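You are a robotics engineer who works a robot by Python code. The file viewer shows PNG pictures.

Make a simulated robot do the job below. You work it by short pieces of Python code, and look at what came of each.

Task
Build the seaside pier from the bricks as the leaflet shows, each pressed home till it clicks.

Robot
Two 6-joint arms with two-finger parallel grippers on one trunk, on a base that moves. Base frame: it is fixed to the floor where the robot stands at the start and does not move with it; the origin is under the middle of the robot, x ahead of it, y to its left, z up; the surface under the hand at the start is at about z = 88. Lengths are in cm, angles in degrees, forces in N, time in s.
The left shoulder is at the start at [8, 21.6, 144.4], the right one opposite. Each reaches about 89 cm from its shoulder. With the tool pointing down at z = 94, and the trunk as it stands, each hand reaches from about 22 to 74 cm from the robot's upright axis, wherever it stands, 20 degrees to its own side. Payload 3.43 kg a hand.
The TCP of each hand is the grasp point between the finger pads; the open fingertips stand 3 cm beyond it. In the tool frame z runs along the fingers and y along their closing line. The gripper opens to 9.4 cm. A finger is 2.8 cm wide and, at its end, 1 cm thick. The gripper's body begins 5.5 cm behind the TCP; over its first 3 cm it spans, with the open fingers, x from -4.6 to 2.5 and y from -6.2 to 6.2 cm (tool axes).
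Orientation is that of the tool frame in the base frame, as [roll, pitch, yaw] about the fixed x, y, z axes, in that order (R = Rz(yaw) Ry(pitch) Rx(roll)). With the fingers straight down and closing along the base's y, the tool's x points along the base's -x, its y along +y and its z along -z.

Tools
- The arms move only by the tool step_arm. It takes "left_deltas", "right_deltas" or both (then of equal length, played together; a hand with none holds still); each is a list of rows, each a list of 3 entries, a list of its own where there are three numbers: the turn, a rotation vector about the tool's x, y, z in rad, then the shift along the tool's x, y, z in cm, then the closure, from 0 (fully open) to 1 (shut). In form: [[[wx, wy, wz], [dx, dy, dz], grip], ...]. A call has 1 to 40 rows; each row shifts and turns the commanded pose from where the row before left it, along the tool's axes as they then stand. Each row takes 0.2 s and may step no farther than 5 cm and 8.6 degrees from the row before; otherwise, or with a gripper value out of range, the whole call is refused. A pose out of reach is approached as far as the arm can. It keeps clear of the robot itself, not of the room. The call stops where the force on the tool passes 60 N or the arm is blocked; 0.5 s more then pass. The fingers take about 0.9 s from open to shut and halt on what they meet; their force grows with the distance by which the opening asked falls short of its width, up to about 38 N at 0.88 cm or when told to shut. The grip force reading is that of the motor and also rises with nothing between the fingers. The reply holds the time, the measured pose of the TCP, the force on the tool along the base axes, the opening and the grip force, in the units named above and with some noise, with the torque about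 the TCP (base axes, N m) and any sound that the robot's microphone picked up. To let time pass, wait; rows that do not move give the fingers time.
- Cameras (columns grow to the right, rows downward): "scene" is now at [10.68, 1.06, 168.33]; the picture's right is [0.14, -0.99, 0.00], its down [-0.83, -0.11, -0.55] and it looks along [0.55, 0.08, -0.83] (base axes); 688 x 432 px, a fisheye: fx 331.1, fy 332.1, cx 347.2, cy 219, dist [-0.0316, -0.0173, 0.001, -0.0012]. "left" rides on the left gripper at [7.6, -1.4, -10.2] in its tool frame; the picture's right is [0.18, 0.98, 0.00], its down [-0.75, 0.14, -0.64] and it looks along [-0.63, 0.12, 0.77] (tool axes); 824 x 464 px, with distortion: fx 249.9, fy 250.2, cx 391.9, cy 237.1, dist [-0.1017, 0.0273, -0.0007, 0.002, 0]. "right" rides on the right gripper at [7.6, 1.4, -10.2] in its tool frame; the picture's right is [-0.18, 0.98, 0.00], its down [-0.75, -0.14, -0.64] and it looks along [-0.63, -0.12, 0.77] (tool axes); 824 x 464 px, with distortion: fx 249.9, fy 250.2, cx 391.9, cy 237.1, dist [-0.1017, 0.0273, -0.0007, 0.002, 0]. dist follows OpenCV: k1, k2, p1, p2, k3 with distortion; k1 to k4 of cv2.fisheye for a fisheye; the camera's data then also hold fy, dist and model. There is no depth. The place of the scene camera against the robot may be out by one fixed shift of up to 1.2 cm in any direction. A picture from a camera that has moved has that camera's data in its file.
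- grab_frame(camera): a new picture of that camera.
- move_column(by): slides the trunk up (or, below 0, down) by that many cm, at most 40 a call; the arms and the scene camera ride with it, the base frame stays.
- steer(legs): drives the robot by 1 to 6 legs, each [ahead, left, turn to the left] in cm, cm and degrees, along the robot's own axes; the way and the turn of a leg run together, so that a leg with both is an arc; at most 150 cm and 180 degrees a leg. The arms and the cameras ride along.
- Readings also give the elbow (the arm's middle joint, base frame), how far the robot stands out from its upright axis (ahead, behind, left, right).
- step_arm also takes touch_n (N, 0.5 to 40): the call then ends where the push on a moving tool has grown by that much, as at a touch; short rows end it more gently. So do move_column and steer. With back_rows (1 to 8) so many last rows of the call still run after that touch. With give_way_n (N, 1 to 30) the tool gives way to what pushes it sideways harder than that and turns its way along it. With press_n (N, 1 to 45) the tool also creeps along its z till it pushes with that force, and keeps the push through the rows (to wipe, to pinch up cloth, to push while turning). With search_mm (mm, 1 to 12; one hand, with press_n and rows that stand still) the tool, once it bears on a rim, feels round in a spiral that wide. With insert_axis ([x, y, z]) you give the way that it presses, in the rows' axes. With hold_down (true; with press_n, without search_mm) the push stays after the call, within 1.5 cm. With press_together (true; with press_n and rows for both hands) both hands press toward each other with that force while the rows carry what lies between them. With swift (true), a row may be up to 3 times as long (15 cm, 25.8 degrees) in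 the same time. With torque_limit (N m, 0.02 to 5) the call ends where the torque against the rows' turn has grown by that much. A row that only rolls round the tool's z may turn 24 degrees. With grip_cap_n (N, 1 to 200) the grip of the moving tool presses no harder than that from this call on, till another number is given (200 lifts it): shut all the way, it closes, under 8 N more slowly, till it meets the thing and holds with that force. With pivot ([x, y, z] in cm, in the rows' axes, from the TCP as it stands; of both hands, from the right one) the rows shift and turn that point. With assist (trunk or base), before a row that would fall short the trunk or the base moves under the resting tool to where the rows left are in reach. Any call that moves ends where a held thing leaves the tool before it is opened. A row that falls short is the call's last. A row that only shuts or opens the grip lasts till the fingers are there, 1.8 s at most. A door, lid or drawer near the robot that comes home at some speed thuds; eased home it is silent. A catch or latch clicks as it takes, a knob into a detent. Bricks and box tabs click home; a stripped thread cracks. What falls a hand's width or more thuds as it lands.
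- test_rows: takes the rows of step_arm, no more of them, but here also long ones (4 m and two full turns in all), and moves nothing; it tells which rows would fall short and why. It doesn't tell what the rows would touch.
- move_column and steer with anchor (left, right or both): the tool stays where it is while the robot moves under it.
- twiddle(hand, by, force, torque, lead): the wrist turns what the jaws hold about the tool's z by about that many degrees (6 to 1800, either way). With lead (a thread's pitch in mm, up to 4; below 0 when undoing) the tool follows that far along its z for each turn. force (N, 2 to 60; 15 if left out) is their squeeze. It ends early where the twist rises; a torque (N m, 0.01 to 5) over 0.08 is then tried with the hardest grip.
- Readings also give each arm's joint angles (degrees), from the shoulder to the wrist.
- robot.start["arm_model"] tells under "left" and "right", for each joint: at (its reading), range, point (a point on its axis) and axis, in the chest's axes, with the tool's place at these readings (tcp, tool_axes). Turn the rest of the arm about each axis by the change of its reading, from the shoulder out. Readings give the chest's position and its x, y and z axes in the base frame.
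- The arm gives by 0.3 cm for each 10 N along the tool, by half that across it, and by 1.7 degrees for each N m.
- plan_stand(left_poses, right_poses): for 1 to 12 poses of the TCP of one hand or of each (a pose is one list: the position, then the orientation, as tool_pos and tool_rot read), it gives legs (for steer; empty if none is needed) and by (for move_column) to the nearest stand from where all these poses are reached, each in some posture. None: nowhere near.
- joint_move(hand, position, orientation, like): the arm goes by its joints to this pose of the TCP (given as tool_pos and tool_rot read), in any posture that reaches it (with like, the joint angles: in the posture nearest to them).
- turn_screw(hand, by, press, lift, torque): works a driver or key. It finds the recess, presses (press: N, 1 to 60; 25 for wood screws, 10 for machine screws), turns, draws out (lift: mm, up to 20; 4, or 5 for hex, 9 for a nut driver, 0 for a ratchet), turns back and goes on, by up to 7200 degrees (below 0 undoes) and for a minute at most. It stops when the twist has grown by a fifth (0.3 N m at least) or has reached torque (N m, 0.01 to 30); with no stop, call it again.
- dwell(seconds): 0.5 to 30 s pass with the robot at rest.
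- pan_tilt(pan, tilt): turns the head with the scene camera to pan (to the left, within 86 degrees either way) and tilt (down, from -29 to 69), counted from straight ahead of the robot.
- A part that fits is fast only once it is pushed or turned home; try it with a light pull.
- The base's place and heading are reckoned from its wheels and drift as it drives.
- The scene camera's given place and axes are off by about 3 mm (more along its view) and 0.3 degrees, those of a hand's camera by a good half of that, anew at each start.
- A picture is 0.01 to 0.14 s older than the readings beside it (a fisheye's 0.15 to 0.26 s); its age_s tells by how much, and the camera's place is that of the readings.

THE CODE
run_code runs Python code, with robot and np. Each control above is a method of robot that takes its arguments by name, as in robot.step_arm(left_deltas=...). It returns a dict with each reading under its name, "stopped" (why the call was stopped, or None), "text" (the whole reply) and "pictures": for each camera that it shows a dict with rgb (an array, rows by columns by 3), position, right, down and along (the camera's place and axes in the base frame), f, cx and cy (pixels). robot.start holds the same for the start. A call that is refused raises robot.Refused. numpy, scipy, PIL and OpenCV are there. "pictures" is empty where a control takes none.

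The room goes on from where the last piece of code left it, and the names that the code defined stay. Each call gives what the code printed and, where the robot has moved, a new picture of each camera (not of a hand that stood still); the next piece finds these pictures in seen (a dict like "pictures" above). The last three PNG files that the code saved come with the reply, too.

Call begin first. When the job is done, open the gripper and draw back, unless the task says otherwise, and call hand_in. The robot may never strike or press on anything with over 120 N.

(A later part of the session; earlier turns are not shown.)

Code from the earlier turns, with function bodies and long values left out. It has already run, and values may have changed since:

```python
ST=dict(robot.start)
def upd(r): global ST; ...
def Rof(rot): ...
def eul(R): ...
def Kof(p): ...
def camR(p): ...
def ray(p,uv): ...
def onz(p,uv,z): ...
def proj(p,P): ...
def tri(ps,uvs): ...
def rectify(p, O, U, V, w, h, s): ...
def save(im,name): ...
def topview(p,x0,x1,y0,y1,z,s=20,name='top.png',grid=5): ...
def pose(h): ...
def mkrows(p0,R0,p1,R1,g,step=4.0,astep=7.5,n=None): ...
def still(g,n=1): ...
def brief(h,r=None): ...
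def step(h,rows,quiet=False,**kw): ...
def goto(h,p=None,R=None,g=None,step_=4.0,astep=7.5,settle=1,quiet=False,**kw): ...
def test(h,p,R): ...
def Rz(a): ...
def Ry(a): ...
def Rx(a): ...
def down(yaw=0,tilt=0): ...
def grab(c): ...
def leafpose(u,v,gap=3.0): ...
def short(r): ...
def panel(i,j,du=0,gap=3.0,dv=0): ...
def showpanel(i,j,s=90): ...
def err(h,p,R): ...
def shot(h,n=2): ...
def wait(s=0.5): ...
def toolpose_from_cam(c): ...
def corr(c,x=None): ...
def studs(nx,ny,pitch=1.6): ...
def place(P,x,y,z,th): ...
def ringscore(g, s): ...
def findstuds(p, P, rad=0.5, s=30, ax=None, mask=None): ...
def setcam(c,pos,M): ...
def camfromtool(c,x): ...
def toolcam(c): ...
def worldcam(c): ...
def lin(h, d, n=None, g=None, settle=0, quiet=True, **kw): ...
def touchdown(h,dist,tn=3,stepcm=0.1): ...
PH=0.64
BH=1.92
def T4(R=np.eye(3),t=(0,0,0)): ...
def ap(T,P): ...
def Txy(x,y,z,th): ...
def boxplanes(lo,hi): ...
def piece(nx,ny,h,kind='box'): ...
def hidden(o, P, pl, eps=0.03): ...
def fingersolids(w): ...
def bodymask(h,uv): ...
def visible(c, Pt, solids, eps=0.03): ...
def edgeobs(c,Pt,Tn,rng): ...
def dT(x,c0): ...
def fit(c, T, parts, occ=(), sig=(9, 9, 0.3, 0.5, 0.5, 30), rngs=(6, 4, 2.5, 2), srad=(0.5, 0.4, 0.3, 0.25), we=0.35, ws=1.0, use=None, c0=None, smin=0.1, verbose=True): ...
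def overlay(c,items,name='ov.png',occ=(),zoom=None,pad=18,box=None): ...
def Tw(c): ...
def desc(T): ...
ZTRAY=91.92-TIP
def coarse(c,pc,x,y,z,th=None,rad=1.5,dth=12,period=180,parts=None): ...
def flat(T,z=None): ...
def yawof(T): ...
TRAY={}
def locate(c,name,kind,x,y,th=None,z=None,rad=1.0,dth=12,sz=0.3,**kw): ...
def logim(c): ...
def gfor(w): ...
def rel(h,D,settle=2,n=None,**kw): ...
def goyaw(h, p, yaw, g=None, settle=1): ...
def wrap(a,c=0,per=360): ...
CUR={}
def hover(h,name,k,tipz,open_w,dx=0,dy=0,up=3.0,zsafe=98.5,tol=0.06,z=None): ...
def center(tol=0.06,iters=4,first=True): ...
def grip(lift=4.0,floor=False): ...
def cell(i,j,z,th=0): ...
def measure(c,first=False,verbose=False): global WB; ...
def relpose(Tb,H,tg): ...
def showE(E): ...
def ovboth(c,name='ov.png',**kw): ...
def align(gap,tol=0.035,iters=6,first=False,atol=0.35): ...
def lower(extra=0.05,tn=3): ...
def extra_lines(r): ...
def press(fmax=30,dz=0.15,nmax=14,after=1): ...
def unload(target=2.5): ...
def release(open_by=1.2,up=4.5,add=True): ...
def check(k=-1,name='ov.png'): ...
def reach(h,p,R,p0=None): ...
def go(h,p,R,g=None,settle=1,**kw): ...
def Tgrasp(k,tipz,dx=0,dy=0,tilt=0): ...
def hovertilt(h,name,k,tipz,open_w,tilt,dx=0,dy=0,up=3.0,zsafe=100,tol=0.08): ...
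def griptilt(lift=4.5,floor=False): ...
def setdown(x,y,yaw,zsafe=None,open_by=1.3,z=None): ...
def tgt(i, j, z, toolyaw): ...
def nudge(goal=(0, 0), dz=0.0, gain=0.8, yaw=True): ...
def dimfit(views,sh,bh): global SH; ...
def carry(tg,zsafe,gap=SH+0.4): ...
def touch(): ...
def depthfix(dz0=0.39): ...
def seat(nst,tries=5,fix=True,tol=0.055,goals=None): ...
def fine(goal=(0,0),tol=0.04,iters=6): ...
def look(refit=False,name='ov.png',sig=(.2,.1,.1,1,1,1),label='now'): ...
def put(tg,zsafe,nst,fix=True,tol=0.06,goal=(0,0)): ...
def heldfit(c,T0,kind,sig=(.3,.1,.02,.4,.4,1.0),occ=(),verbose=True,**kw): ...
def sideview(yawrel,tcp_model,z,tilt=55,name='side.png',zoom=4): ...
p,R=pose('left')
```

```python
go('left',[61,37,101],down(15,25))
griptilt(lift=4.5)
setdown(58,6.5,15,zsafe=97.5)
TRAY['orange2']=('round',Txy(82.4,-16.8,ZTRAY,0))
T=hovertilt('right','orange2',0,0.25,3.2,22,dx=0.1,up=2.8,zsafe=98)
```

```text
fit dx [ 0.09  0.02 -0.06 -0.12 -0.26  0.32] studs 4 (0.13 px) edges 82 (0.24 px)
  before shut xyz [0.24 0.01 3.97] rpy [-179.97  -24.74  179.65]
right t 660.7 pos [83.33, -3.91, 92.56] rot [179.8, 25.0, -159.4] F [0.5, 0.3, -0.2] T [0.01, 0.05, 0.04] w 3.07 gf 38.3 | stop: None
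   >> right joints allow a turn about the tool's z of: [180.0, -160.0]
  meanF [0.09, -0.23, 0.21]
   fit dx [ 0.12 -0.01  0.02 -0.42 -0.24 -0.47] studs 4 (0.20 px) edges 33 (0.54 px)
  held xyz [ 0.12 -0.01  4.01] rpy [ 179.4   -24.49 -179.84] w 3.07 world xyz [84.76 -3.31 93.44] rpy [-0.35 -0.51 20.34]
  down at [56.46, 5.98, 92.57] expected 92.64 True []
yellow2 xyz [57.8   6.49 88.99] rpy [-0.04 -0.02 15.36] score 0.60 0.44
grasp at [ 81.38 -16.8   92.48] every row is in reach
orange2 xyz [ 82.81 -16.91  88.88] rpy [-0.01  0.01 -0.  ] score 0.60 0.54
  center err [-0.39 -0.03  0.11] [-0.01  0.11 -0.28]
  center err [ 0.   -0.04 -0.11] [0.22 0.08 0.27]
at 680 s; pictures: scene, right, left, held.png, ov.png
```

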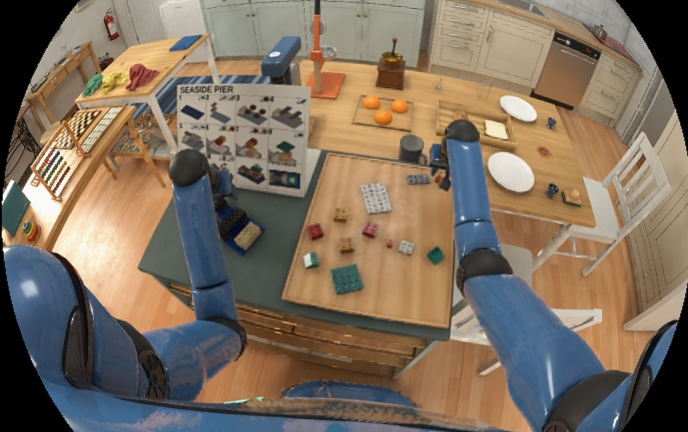

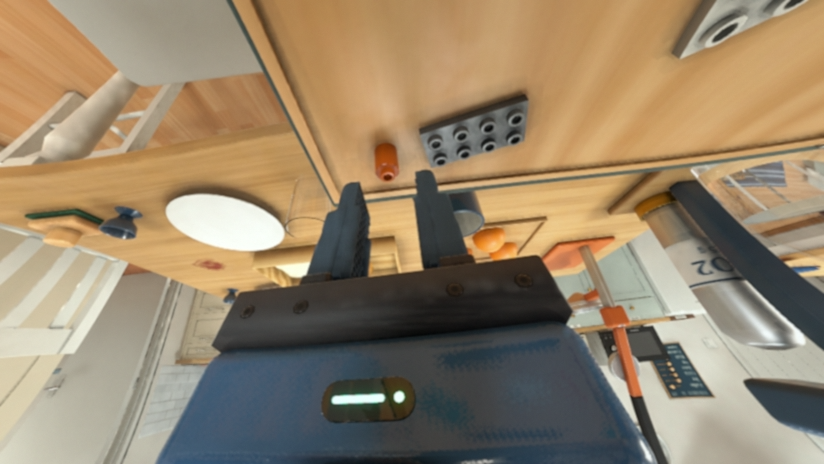

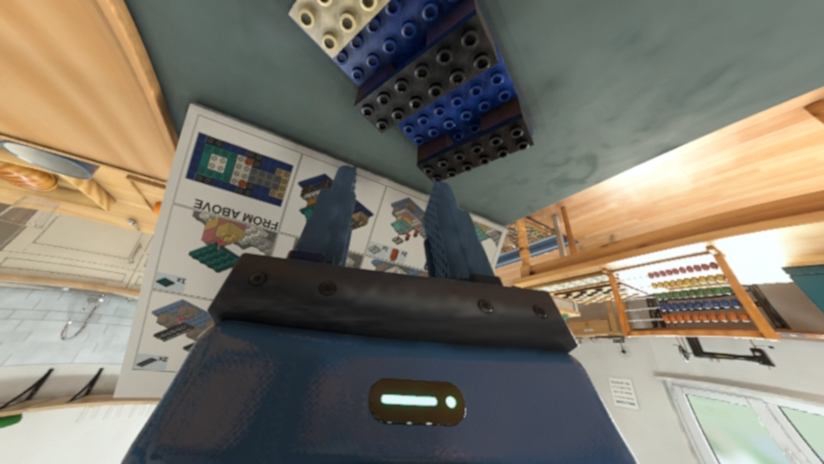

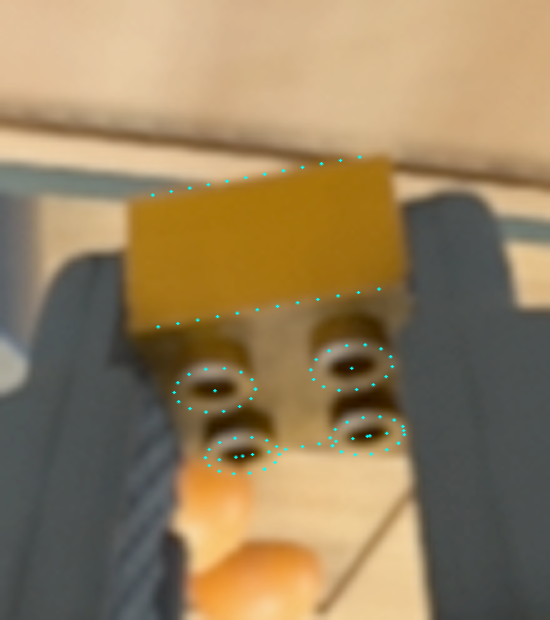

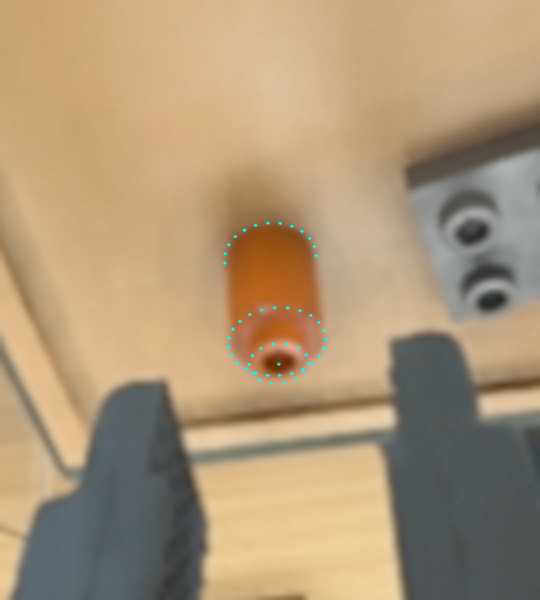

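```python
T=hovertilt('right','orange2',11,0.45,2.5,22,dx=0.45,dy=-0.02,up=2.8,zsafe=95.5,tol=0.06)
griptilt(lift=4.5)
```

```text
grasp at [ 82.04 -17.1   92.68] every row is in reach
orange2 xyz [ 82.75 -16.88  88.84] rpy [-0.   -0.01  0.  ] score 0.60 0.54
  center err [-0.    0.15  0.15] [ 0.06  0.09 -0.09]
  center err [-0.04  0.05 -0.12] [ 0.06  0.1  -0.09]
   fit dx [ 0.14 -0.04 -0.16 -0.12 -0.02  0.  ] studs 1 (0.12 px) edges 38 (0.37 px)
  before shut xyz [0.71 0.04 3.92] rpy [ 175.47  -21.56 -168.16]
right t 686.7 pos [81.95, -17.05, 92.67] rot [179.9, 22.1, -169.1] F [-0.3, -1.0, -0.3] T [0.05, 0.01, 0.0] w 1.42 gf 37.9 | stop: None
   >> right joints allow a turn about the tool's z of: [180.0, -160.0]
  meanF [-0.07, -0.1, 0.03]
   fit dx [ 0.02  0.01  0.13  0.12 -0.3   0.  ] studs 0 (-1.00 px) edges 20 (0.26 px)
  held xyz [0.63 0.04 3.81] rpy [ 175.6   -21.26 -168.19] w 1.42 world xyz [ 82.75 -16.67  93.37] rpy [ 0.1  -0.4  -0.06]
at 689 s; pictures: scene, right, ov.png, held.png
```

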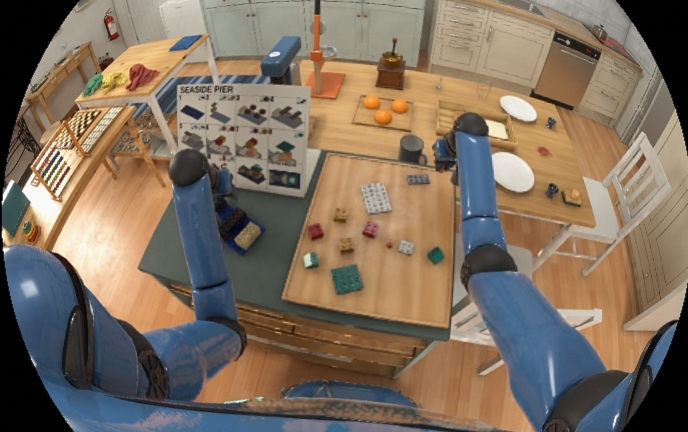

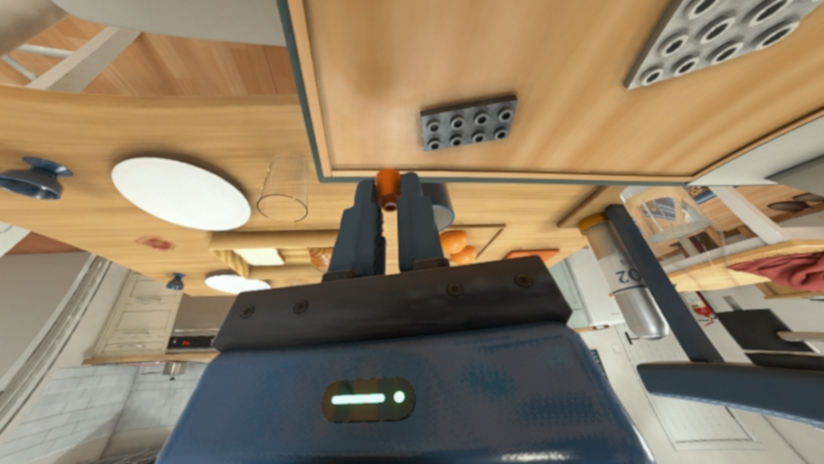

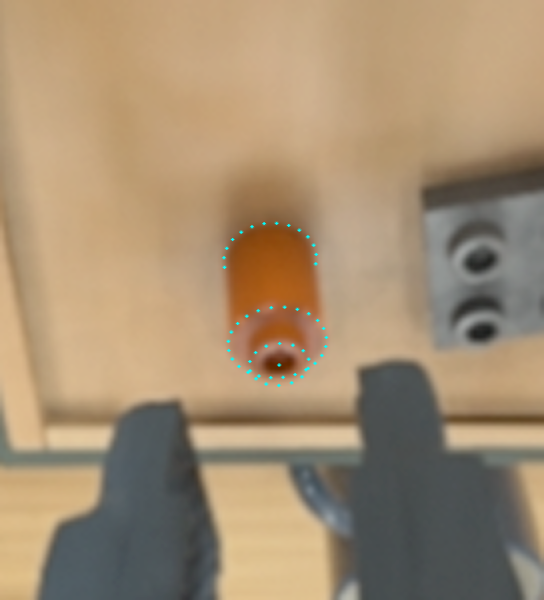

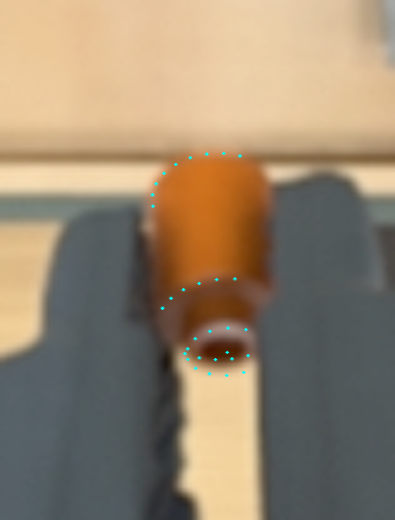

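```python
setdown(53,-4.5,0,zsafe=97.5)
TRAY['grey']=('p24',Txy(82.3,-11.1,ZTRAY,100.9))
T=hovertilt('right','grey',-90,0.1,7.7,15,dy=-0.8,up=2.6,zsafe=97.5)
```

```text
down at [52.29, -4.65, 92.57] expected 92.72 True []
orange2 xyz [52.99 -4.54 88.9 ] rpy [-0.02  0.01 -0.  ] score 0.60 0.45
grasp at [ 82.33 -11.09  92.28] every row is in reach
grey xyz [ 82.2  -10.99  88.94] rpy [  0.08  -0.03 101.01] score 0.53 0.50
  center err [ 0.19 -0.06  0.04] [-0.31  0.28  0.09]
  center err [ 0.03 -0.04 -0.01] [ 0.13 -0.12 -0.01]
at 706 s; pictures: scene, right, ov.png
```

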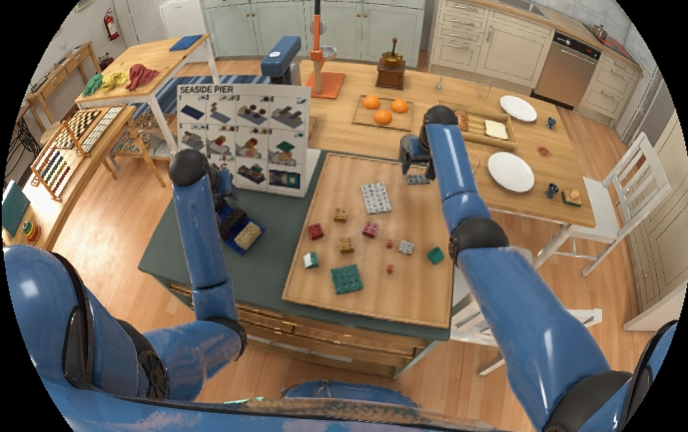

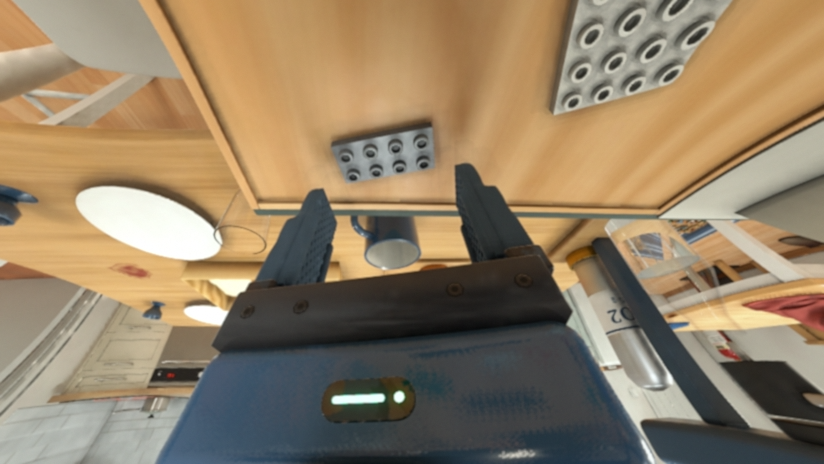

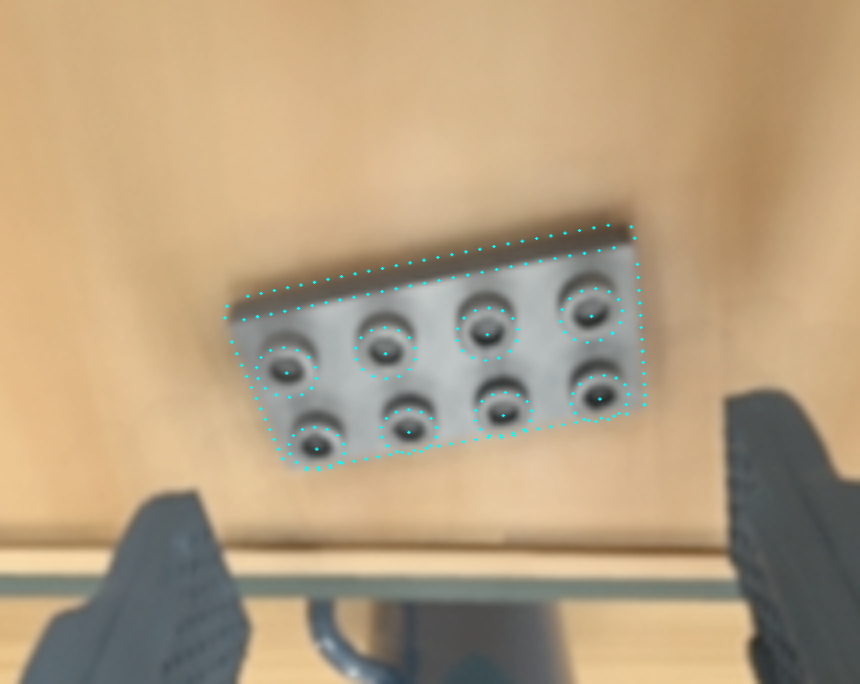

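```python
griptilt(lift=4.0,floor=True)
setdown(65.6,-9,90,zsafe=96.8,open_by=1.1)
```

```text
floor at [82.15, -11.05, 92.21] True
   fit dx [-0.01 -0.09  0.05  0.27  0.06  0.17] studs 8 (0.30 px) edges 110 (0.28 px)
  before shut xyz [ 0.8  -0.01  3.2 ] rpy [-164.73   -0.02   89.82]
right t 712.7 pos [82.13, -11.02, 92.35] rot [179.9, 14.8, -169.1] F [-0.5, 0.1, 0.7] T [0.0, 0.0, 0.06] w 6.28 gf 38.0 | stop: None
   >> right joints allow a turn about the tool's z of: [170.0, -170.0]
  meanF [-0.05, 0.58, 1.21]
   fit dx [ 0.04 -0.04 -0.1  -0.47  0.4  -0.47] studs 8 (0.42 px) edges 86 (0.26 px)
  held xyz [0.78 0.02 3.31] rpy [-165.2    -0.52   90.18] w 6.28 world xyz [ 82.22 -10.95  92.85] rpy [  0.     0.36 100.62]
  down at [65.3, -9.14, 92.26] expected 92.34 True []
grey xyz [65.18 -8.94 89.09] rpy [ 0.03 -0.06 89.9 ] score 0.54 0.50
at 725 s; pictures: scene, right, held.png, ov.png
```

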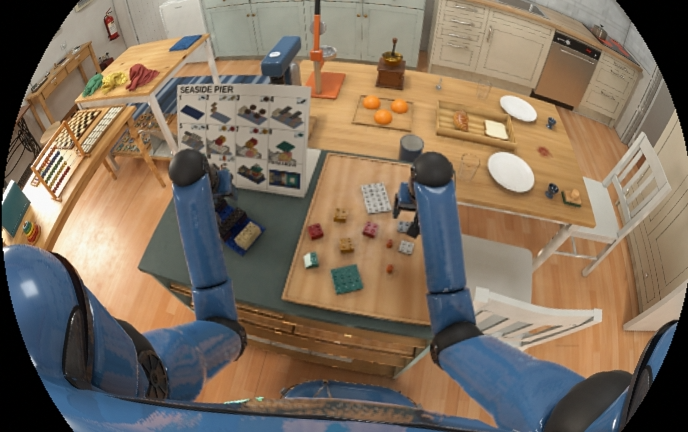

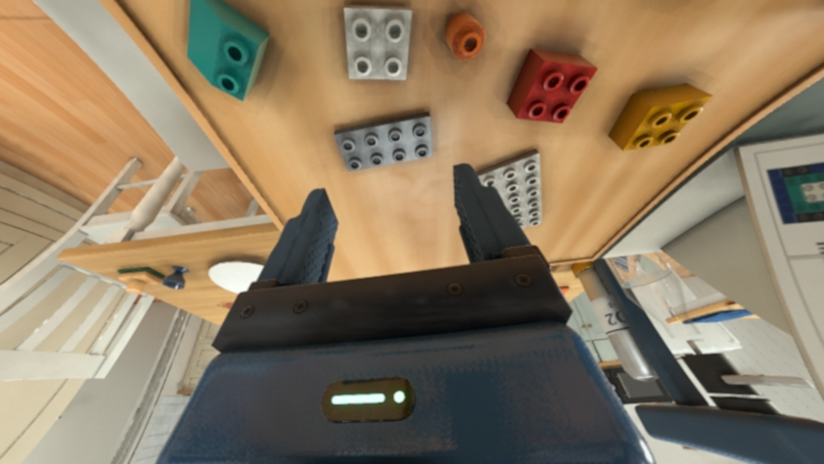

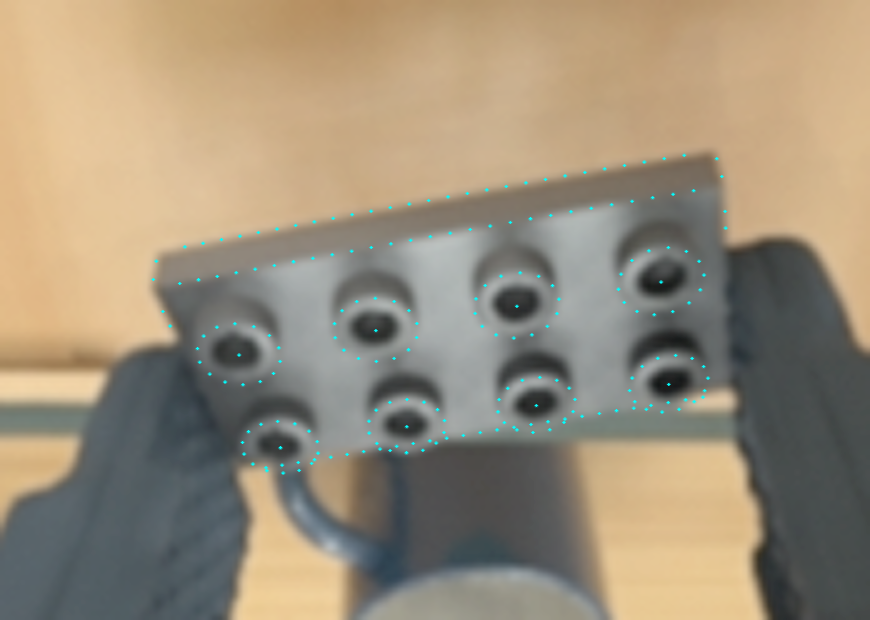

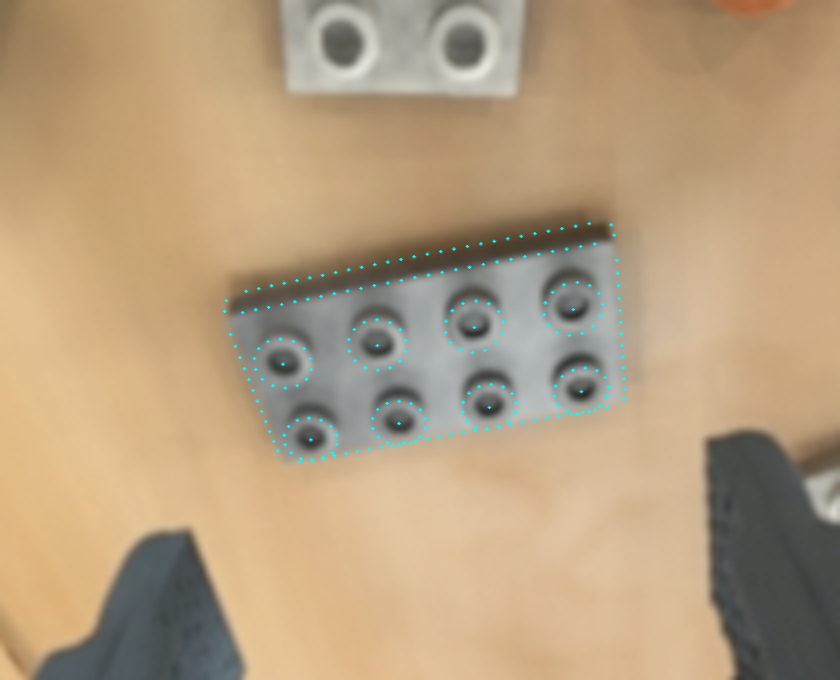

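```python
go('right',[66,-20,102],down(0,25)); go('right',[64,-40,104],down(0,28))
go('left',[67,14,101],down(15,25),settle=0)
go('left',[73.6,0.5,98],down(17.7,8),g=gfor(7.7),settle=0)
TRAY['white']=('p46',Txy(73.6,0.55,ZTRAY,17.7))
hover('left','white',0,0.1,7.7,up=2.5,zsafe=97)
H=grip(floor=True,lift=3.5)
```

```text
white xyz [73.49  0.53 88.99] rpy [-0.04  0.07 17.99] score 0.39 0.60
  center err [0.23 0.08 0.05] [-0.06  0.27 -0.29]
  center err [0.01 0.04 0.01] [-0.05 -0.07  0.06]
  floor at [73.49, 0.47, 91.95] True
   fit dx [-0.01  0.01  0.01  0.11 -0.13 -0.03] studs 24 (0.12 px) edges 163 (0.17 px)
  before shut xyz [0.01 0.01 3.07] rpy [-179.89    0.13 -179.97]
left t 741.4 pos [73.48, 0.56, 92.07] rot [180.0, -0.1, -162.1] F [0.1, 0.7, 0.3] T [0.02, 0.0, -0.05] w 6.28 gf 38.0 | stop: None
   >> left joints allow a turn about the tool's z of: [210.0, -130.0]
  meanF [-0.56, -0.15, 1.26]
   fit dx [-0.08 -0.02 -0.07 -0.11  0.08  0.03] studs 24 (0.21 px) edges 134 (0.41 px)
  held xyz [ 0.09 -0.02  3.11] rpy [179.89  -0.08 179.97] w 6.28 gf 38.4 z prior 3.04
at 743 s; pictures: scene, right, left, ov.png, held.png
```

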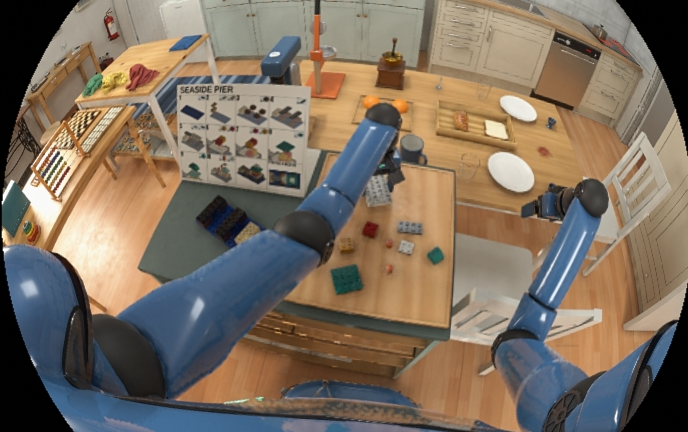

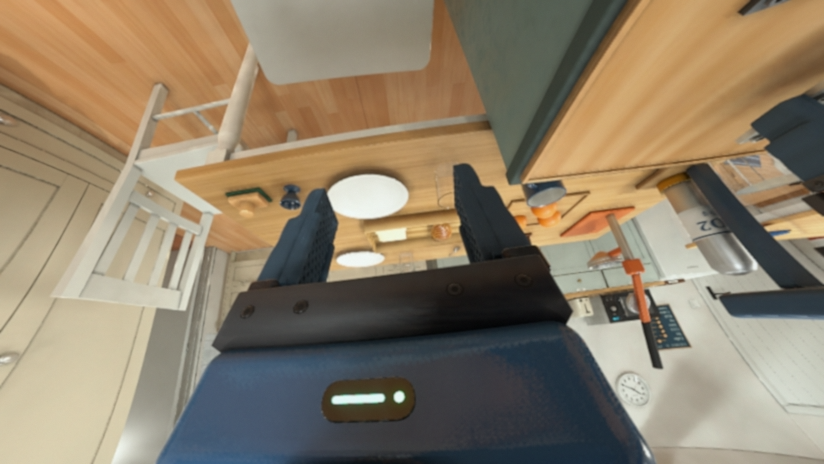

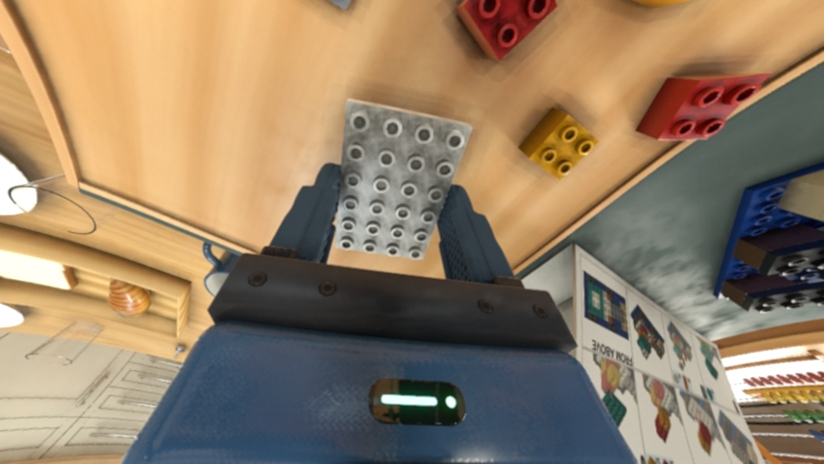

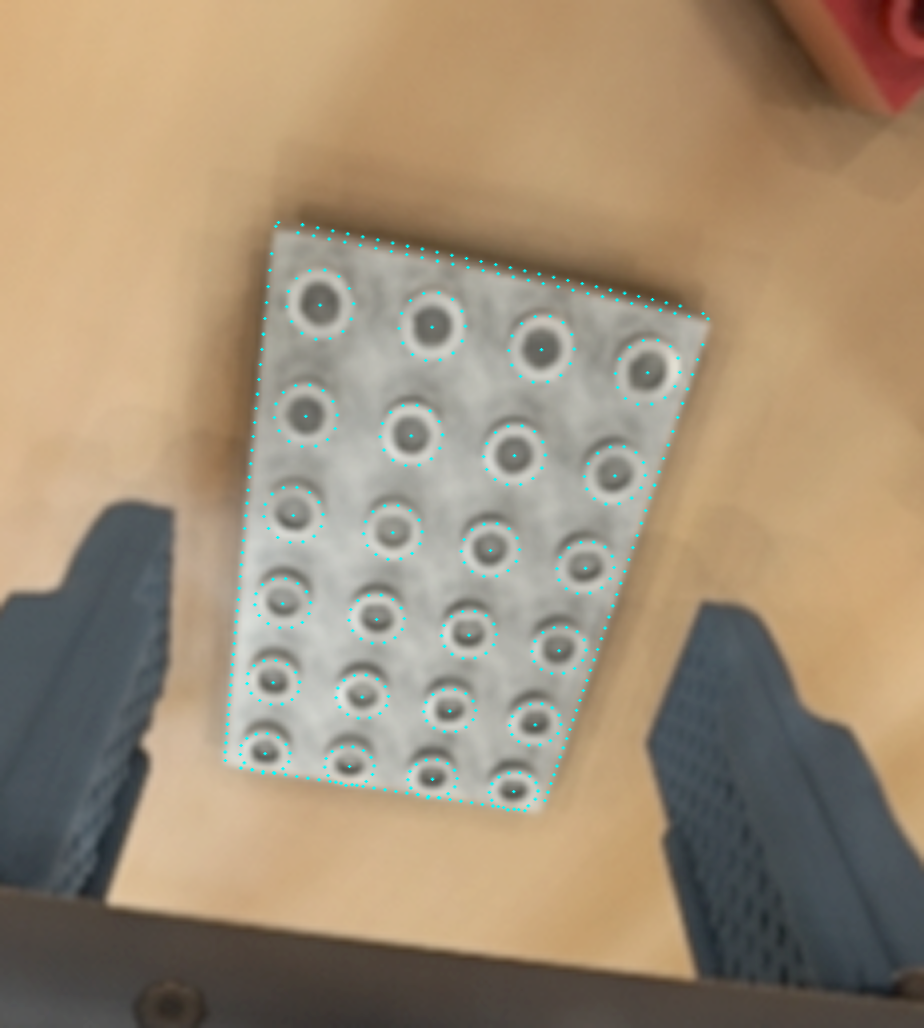

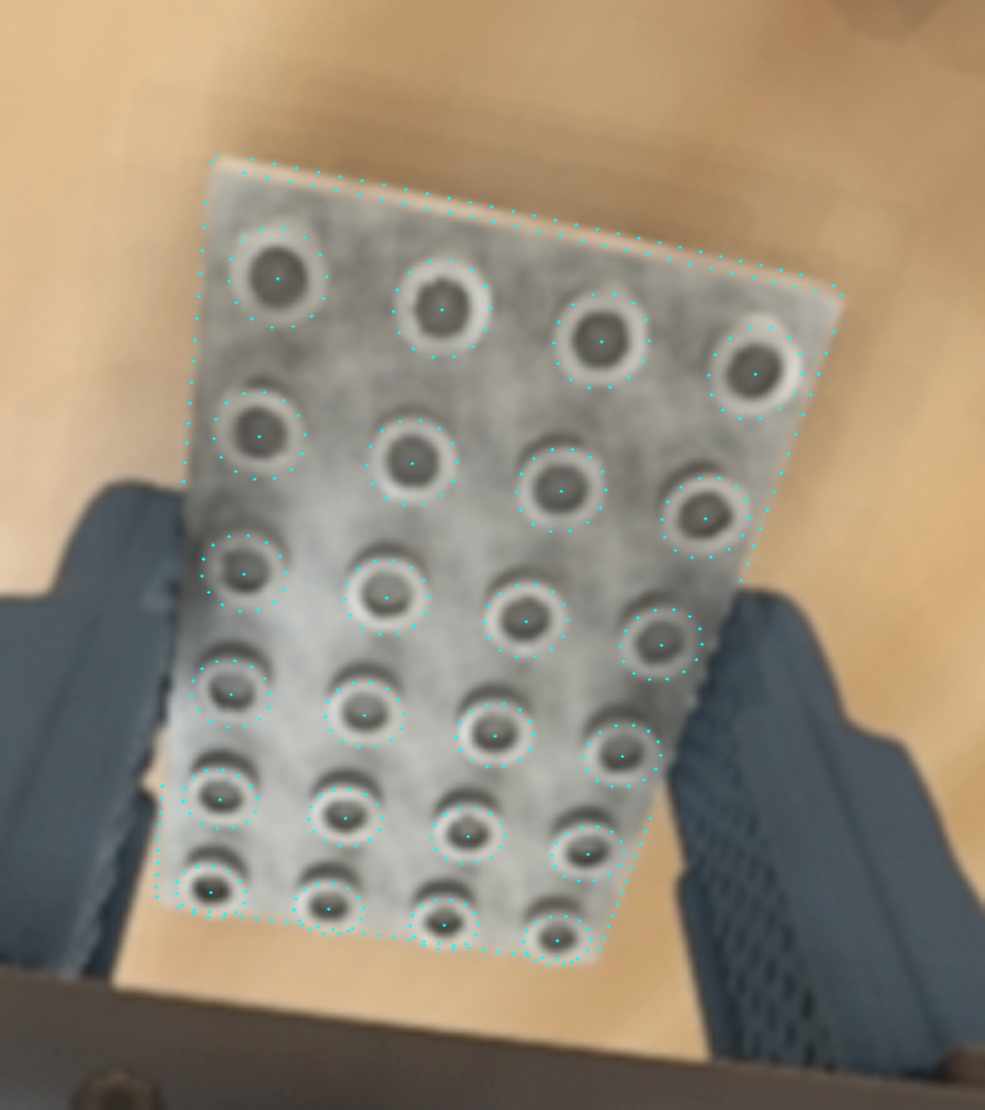

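```python
HW=dict(we=0.1,ws=1.0)
CUR['H']=heldfit(CUR['c'],CUR['H'],'p46',sig=(.3,.1,.1,.4,.4,1)); print(desc(CUR['H']))
r=upd(robot.move_column(by=9)); print(ST['trunk travel left (down, up)'],ST['left_tool_pos'])
goyaw('left',[65,12,100],30,settle=0)
carry(tgt(7.5,2.5,2*PH+BH,0),99.5); fine(); E=touch(); ovboth(CUR['c'])
```

```text
fit dx [ 0.    0.   -0.03 -0.   -0.16  0.01] studs 24 (0.11 px) edges 134 (0.41 px)
xyz [ 0.09 -0.02  3.14] rpy [179.89   0.08 179.96]
[-77.8, 6.2] [73.43, 0.6, 104.4]
  held xyz [ 0.08 -0.02  3.15] rpy [179.94  -0.01 179.96]
  plate xyz [60.13 38.83 87.92] rpy [-0.11  0.37 65.54] moved [-0.03 -0.03] studs 16 0.18 edges 285 0.50
  align dx 0.010 dy 0.029 dz 0.747  rot [ 0.01 -0.03  0.02] | studs 15 0.30 edges 217 0.48
  touch dx -0.005 dy -0.008 dz 0.324  rot [ 0.02 -0.09 -0.01] | studs 15 0.19 F [0.34, 0.31, 0.99]
at 755 s; pictures: scene, right, left, ov.png
```

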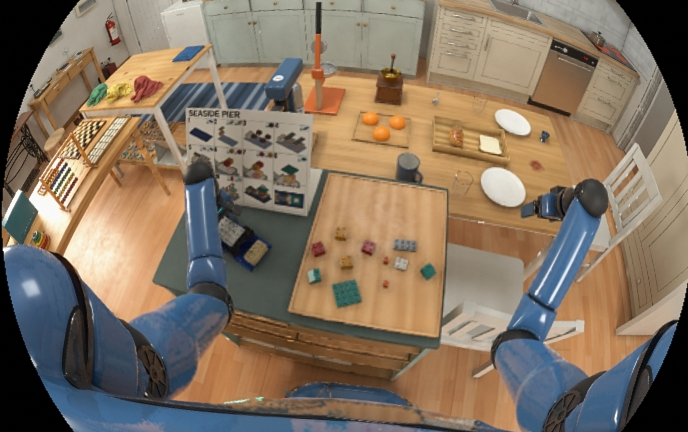

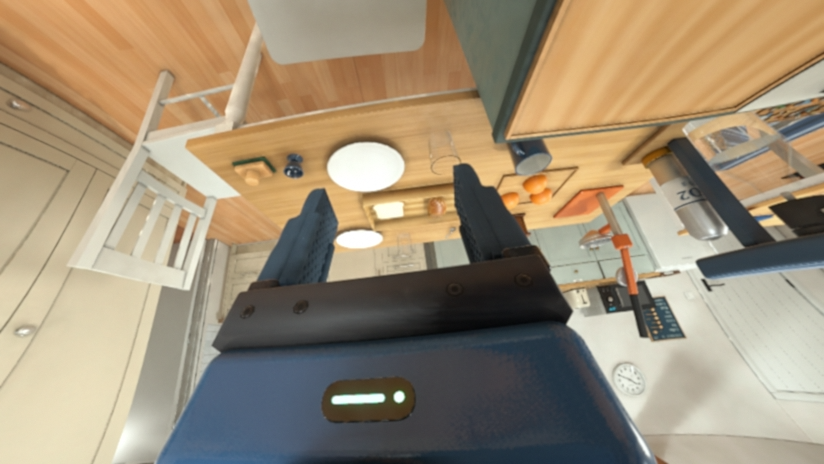

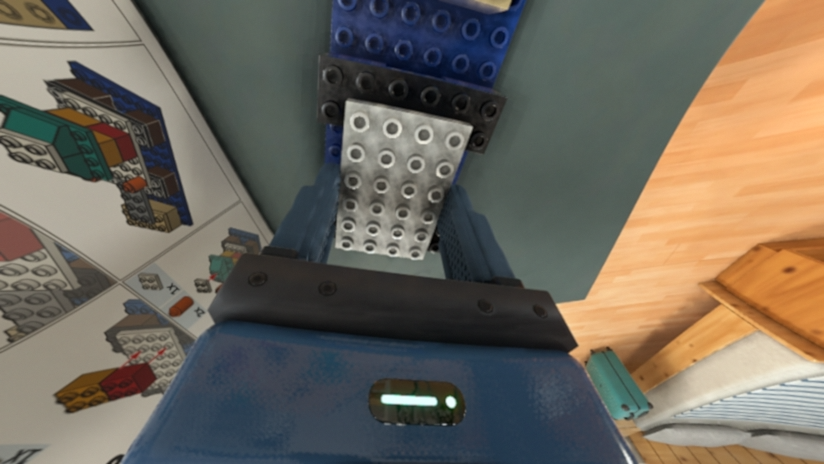

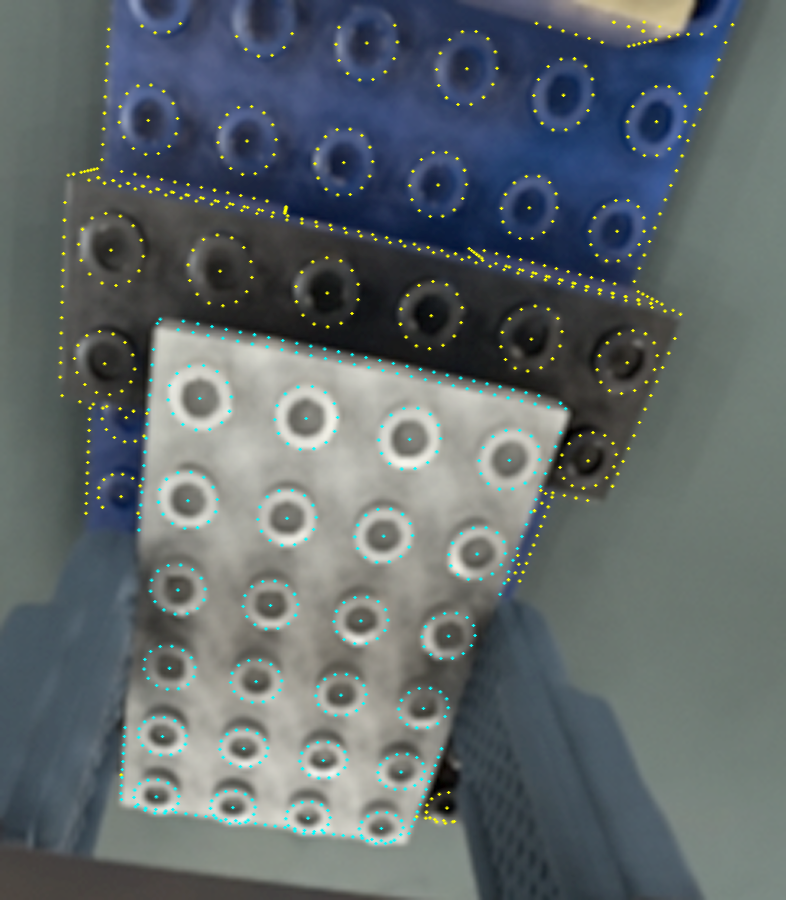

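```python
n=press(fmax=42,dz=0.2,nmax=18,after=2); E=look(refit=True,sig=(.2,.1,.2,2,2,1)); print(desc(CUR['H']))
```

```text
z 94.60 F [-0.5, -0.12, 3.75] T [0.01, 0.03, 0.01] w 6.28 
   z 94.59 F [-1.26, -0.29, 6.88] T [0.03, 0.0, 0.02] w 6.28 
   z 94.58 F [-0.17, 0.28, 9.58] T [-0.08, 0.09, 0.0] w 6.28 
   z 94.57 F [-1.67, -0.04, 13.55] T [-0.03, 0.08, -0.03] w 6.28 
   z 94.56 F [-2.31, 0.08, 17.33] T [-0.03, 0.1, -0.05] w 6.28 
   z 94.55 F [-3.07, 0.09, 21.44] T [-0.03, 0.14, 0.02] w 6.28 
   z 94.64 F [-3.18, 0.02, 24.56] T [-0.1, 0.2, 0.01] w 6.28 
   z 94.62 F [-4.57, -0.16, 27.79] T [0.0, 0.17, -0.01] w 6.28 
   z 94.55 F [-3.18, 0.51, 30.78] T [0.16, 0.08, 0.03] w 6.28 
   z 94.27 F [-4.69, -0.96, 31.38] T [0.05, 0.06, -0.01] w 6.28 
   z 94.27 F [-3.94, -0.04, 34.87] T [0.05, 0.14, -0.01] w 6.28 
   z 94.27 F [-3.83, -0.14, 38.0] T [0.0, 0.27, -0.02] w 6.28 
   z 94.24 F [-4.78, -0.18, 39.82] T [-0.02, 0.27, -0.08] w 6.28 ['heard: click']
   z 94.22 F [-4.32, -0.97, 41.8] T [0.04, 0.26, -0.03] w 6.28 
   z 93.97 F [-6.32, 0.66, 43.51] T [0.07, 0.17, -0.04] w 6.28 
  now dx 0.004 dy -0.008 dz -0.044  rot [ 0.16 -0.33 -0.04] | studs 15 0.25 F [-6.32, 0.66, 43.51]
xyz [ 0.09 -0.01  2.95] rpy [-179.71   -0.71  179.84]
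at 766 s; pictures: scene, right, left, ov.png
```

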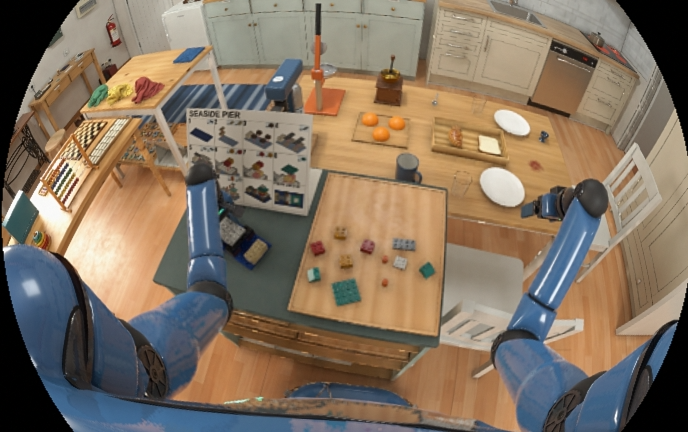

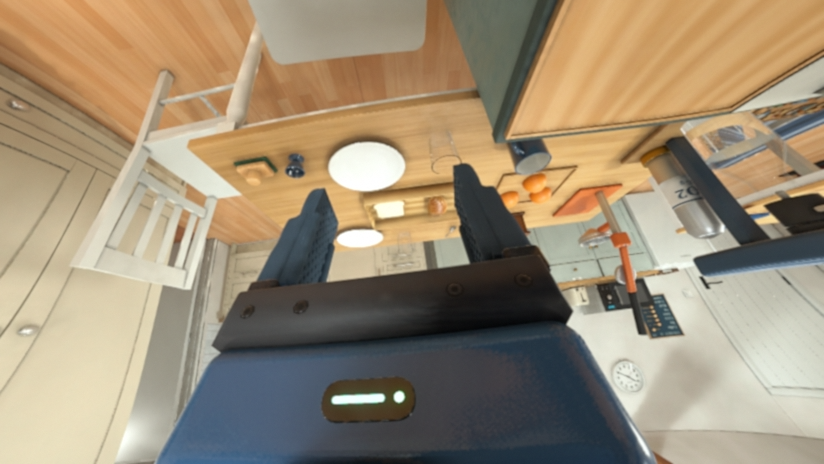

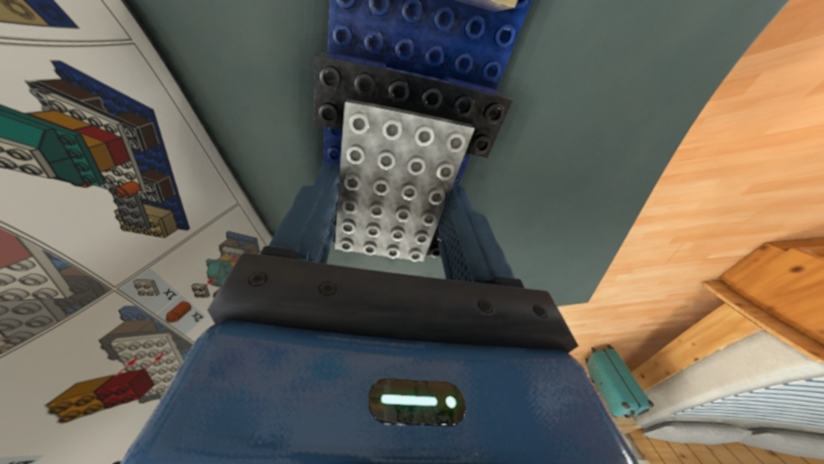

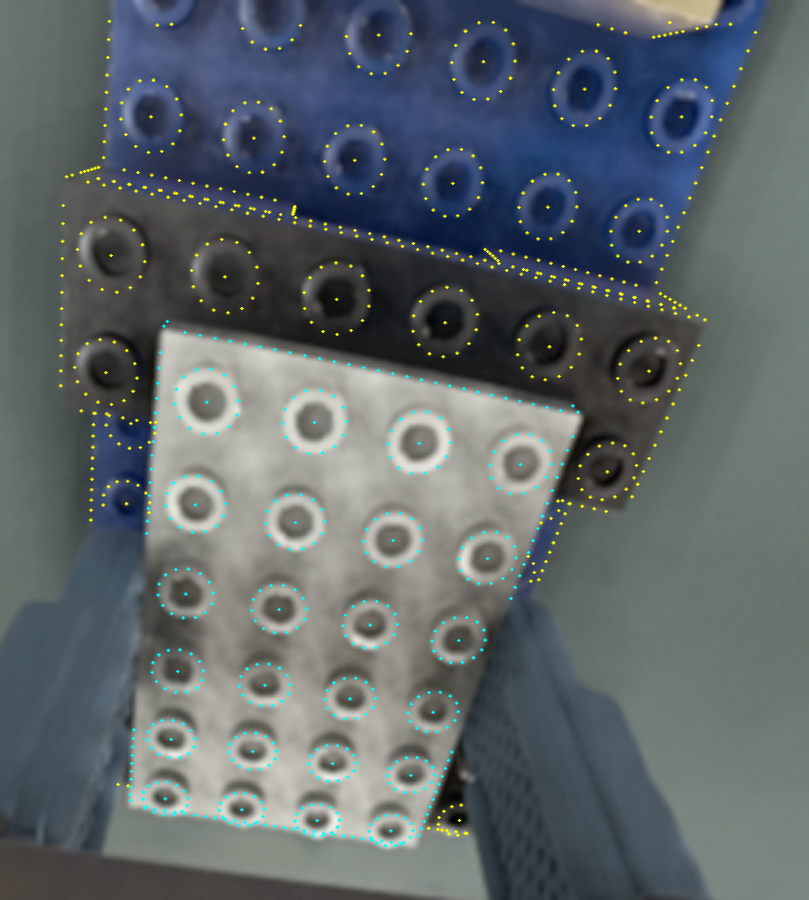

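```python
release(up=5.3)
goyaw('left',[63,15,99],0,settle=0)
HW=dict(we=0.15,ws=1.0)
hover('left','grey',180,0.1,4.3,up=2.5,zsafe=97.3)
H=grip(floor=True)
```

```text
unloaded [0.11, -0.47, 3.87] [61.44, 41.8, 93.95]
  opened 7.67 [-0.17, 0.19, 0.24] [] []
[] []
  check dx -0.013 dy -0.004 dz 0.031  rot [-0.02 -0.05  0.  ] studs 24 | plate xyz [60.28 38.79 88.  ] rpy [-0.06  0.23 65.68]
grey xyz [65.01 -9.05 88.96] rpy [ 0.14  0.07 90.33] score 0.48 0.54
  center err [-0.1  -0.03  0.11] [ 0.34  0.03 -0.23]
  center err [ 0.06 -0.05 -0.02] [-0.3  -0.32 -0.31]
  center err [-0.03  0.05  0.01] [0.28 0.1  0.27]
  floor at [65.19, -9.01, 91.89] True
   fit dx [-0.05  0.11  0.    0.    0.16 -0.28] studs 8 (0.08 px) edges 121 (0.28 px)
  before shut xyz [-0.05 -0.11  3.08] rpy [-180.     -0.16    0.28]
left t 790.5 pos [65.24, -9.02, 91.91] rot [179.8, 0.1, 90.5] F [-0.3, 0.2, 0.1] T [-0.02, -0.01, 0.02] w 3.06 gf 37.9 | stop: None
   >> left joints allow a turn about the tool's z of: [110.0, -230.0]
  meanF [-0.45, -0.49, 0.5]
   fit dx [ 0.11  0.03 -0.01  0.11 -0.12  0.33] studs 8 (0.34 px) edges 64 (0.89 px)
  held xyz [ 0.06 -0.03  3.  ] rpy [-179.9     0.12   -0.33] w 3.06 gf 38.0 z prior 2.99
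at 792 s; pictures: scene, right, left, ov.png, held.png
```

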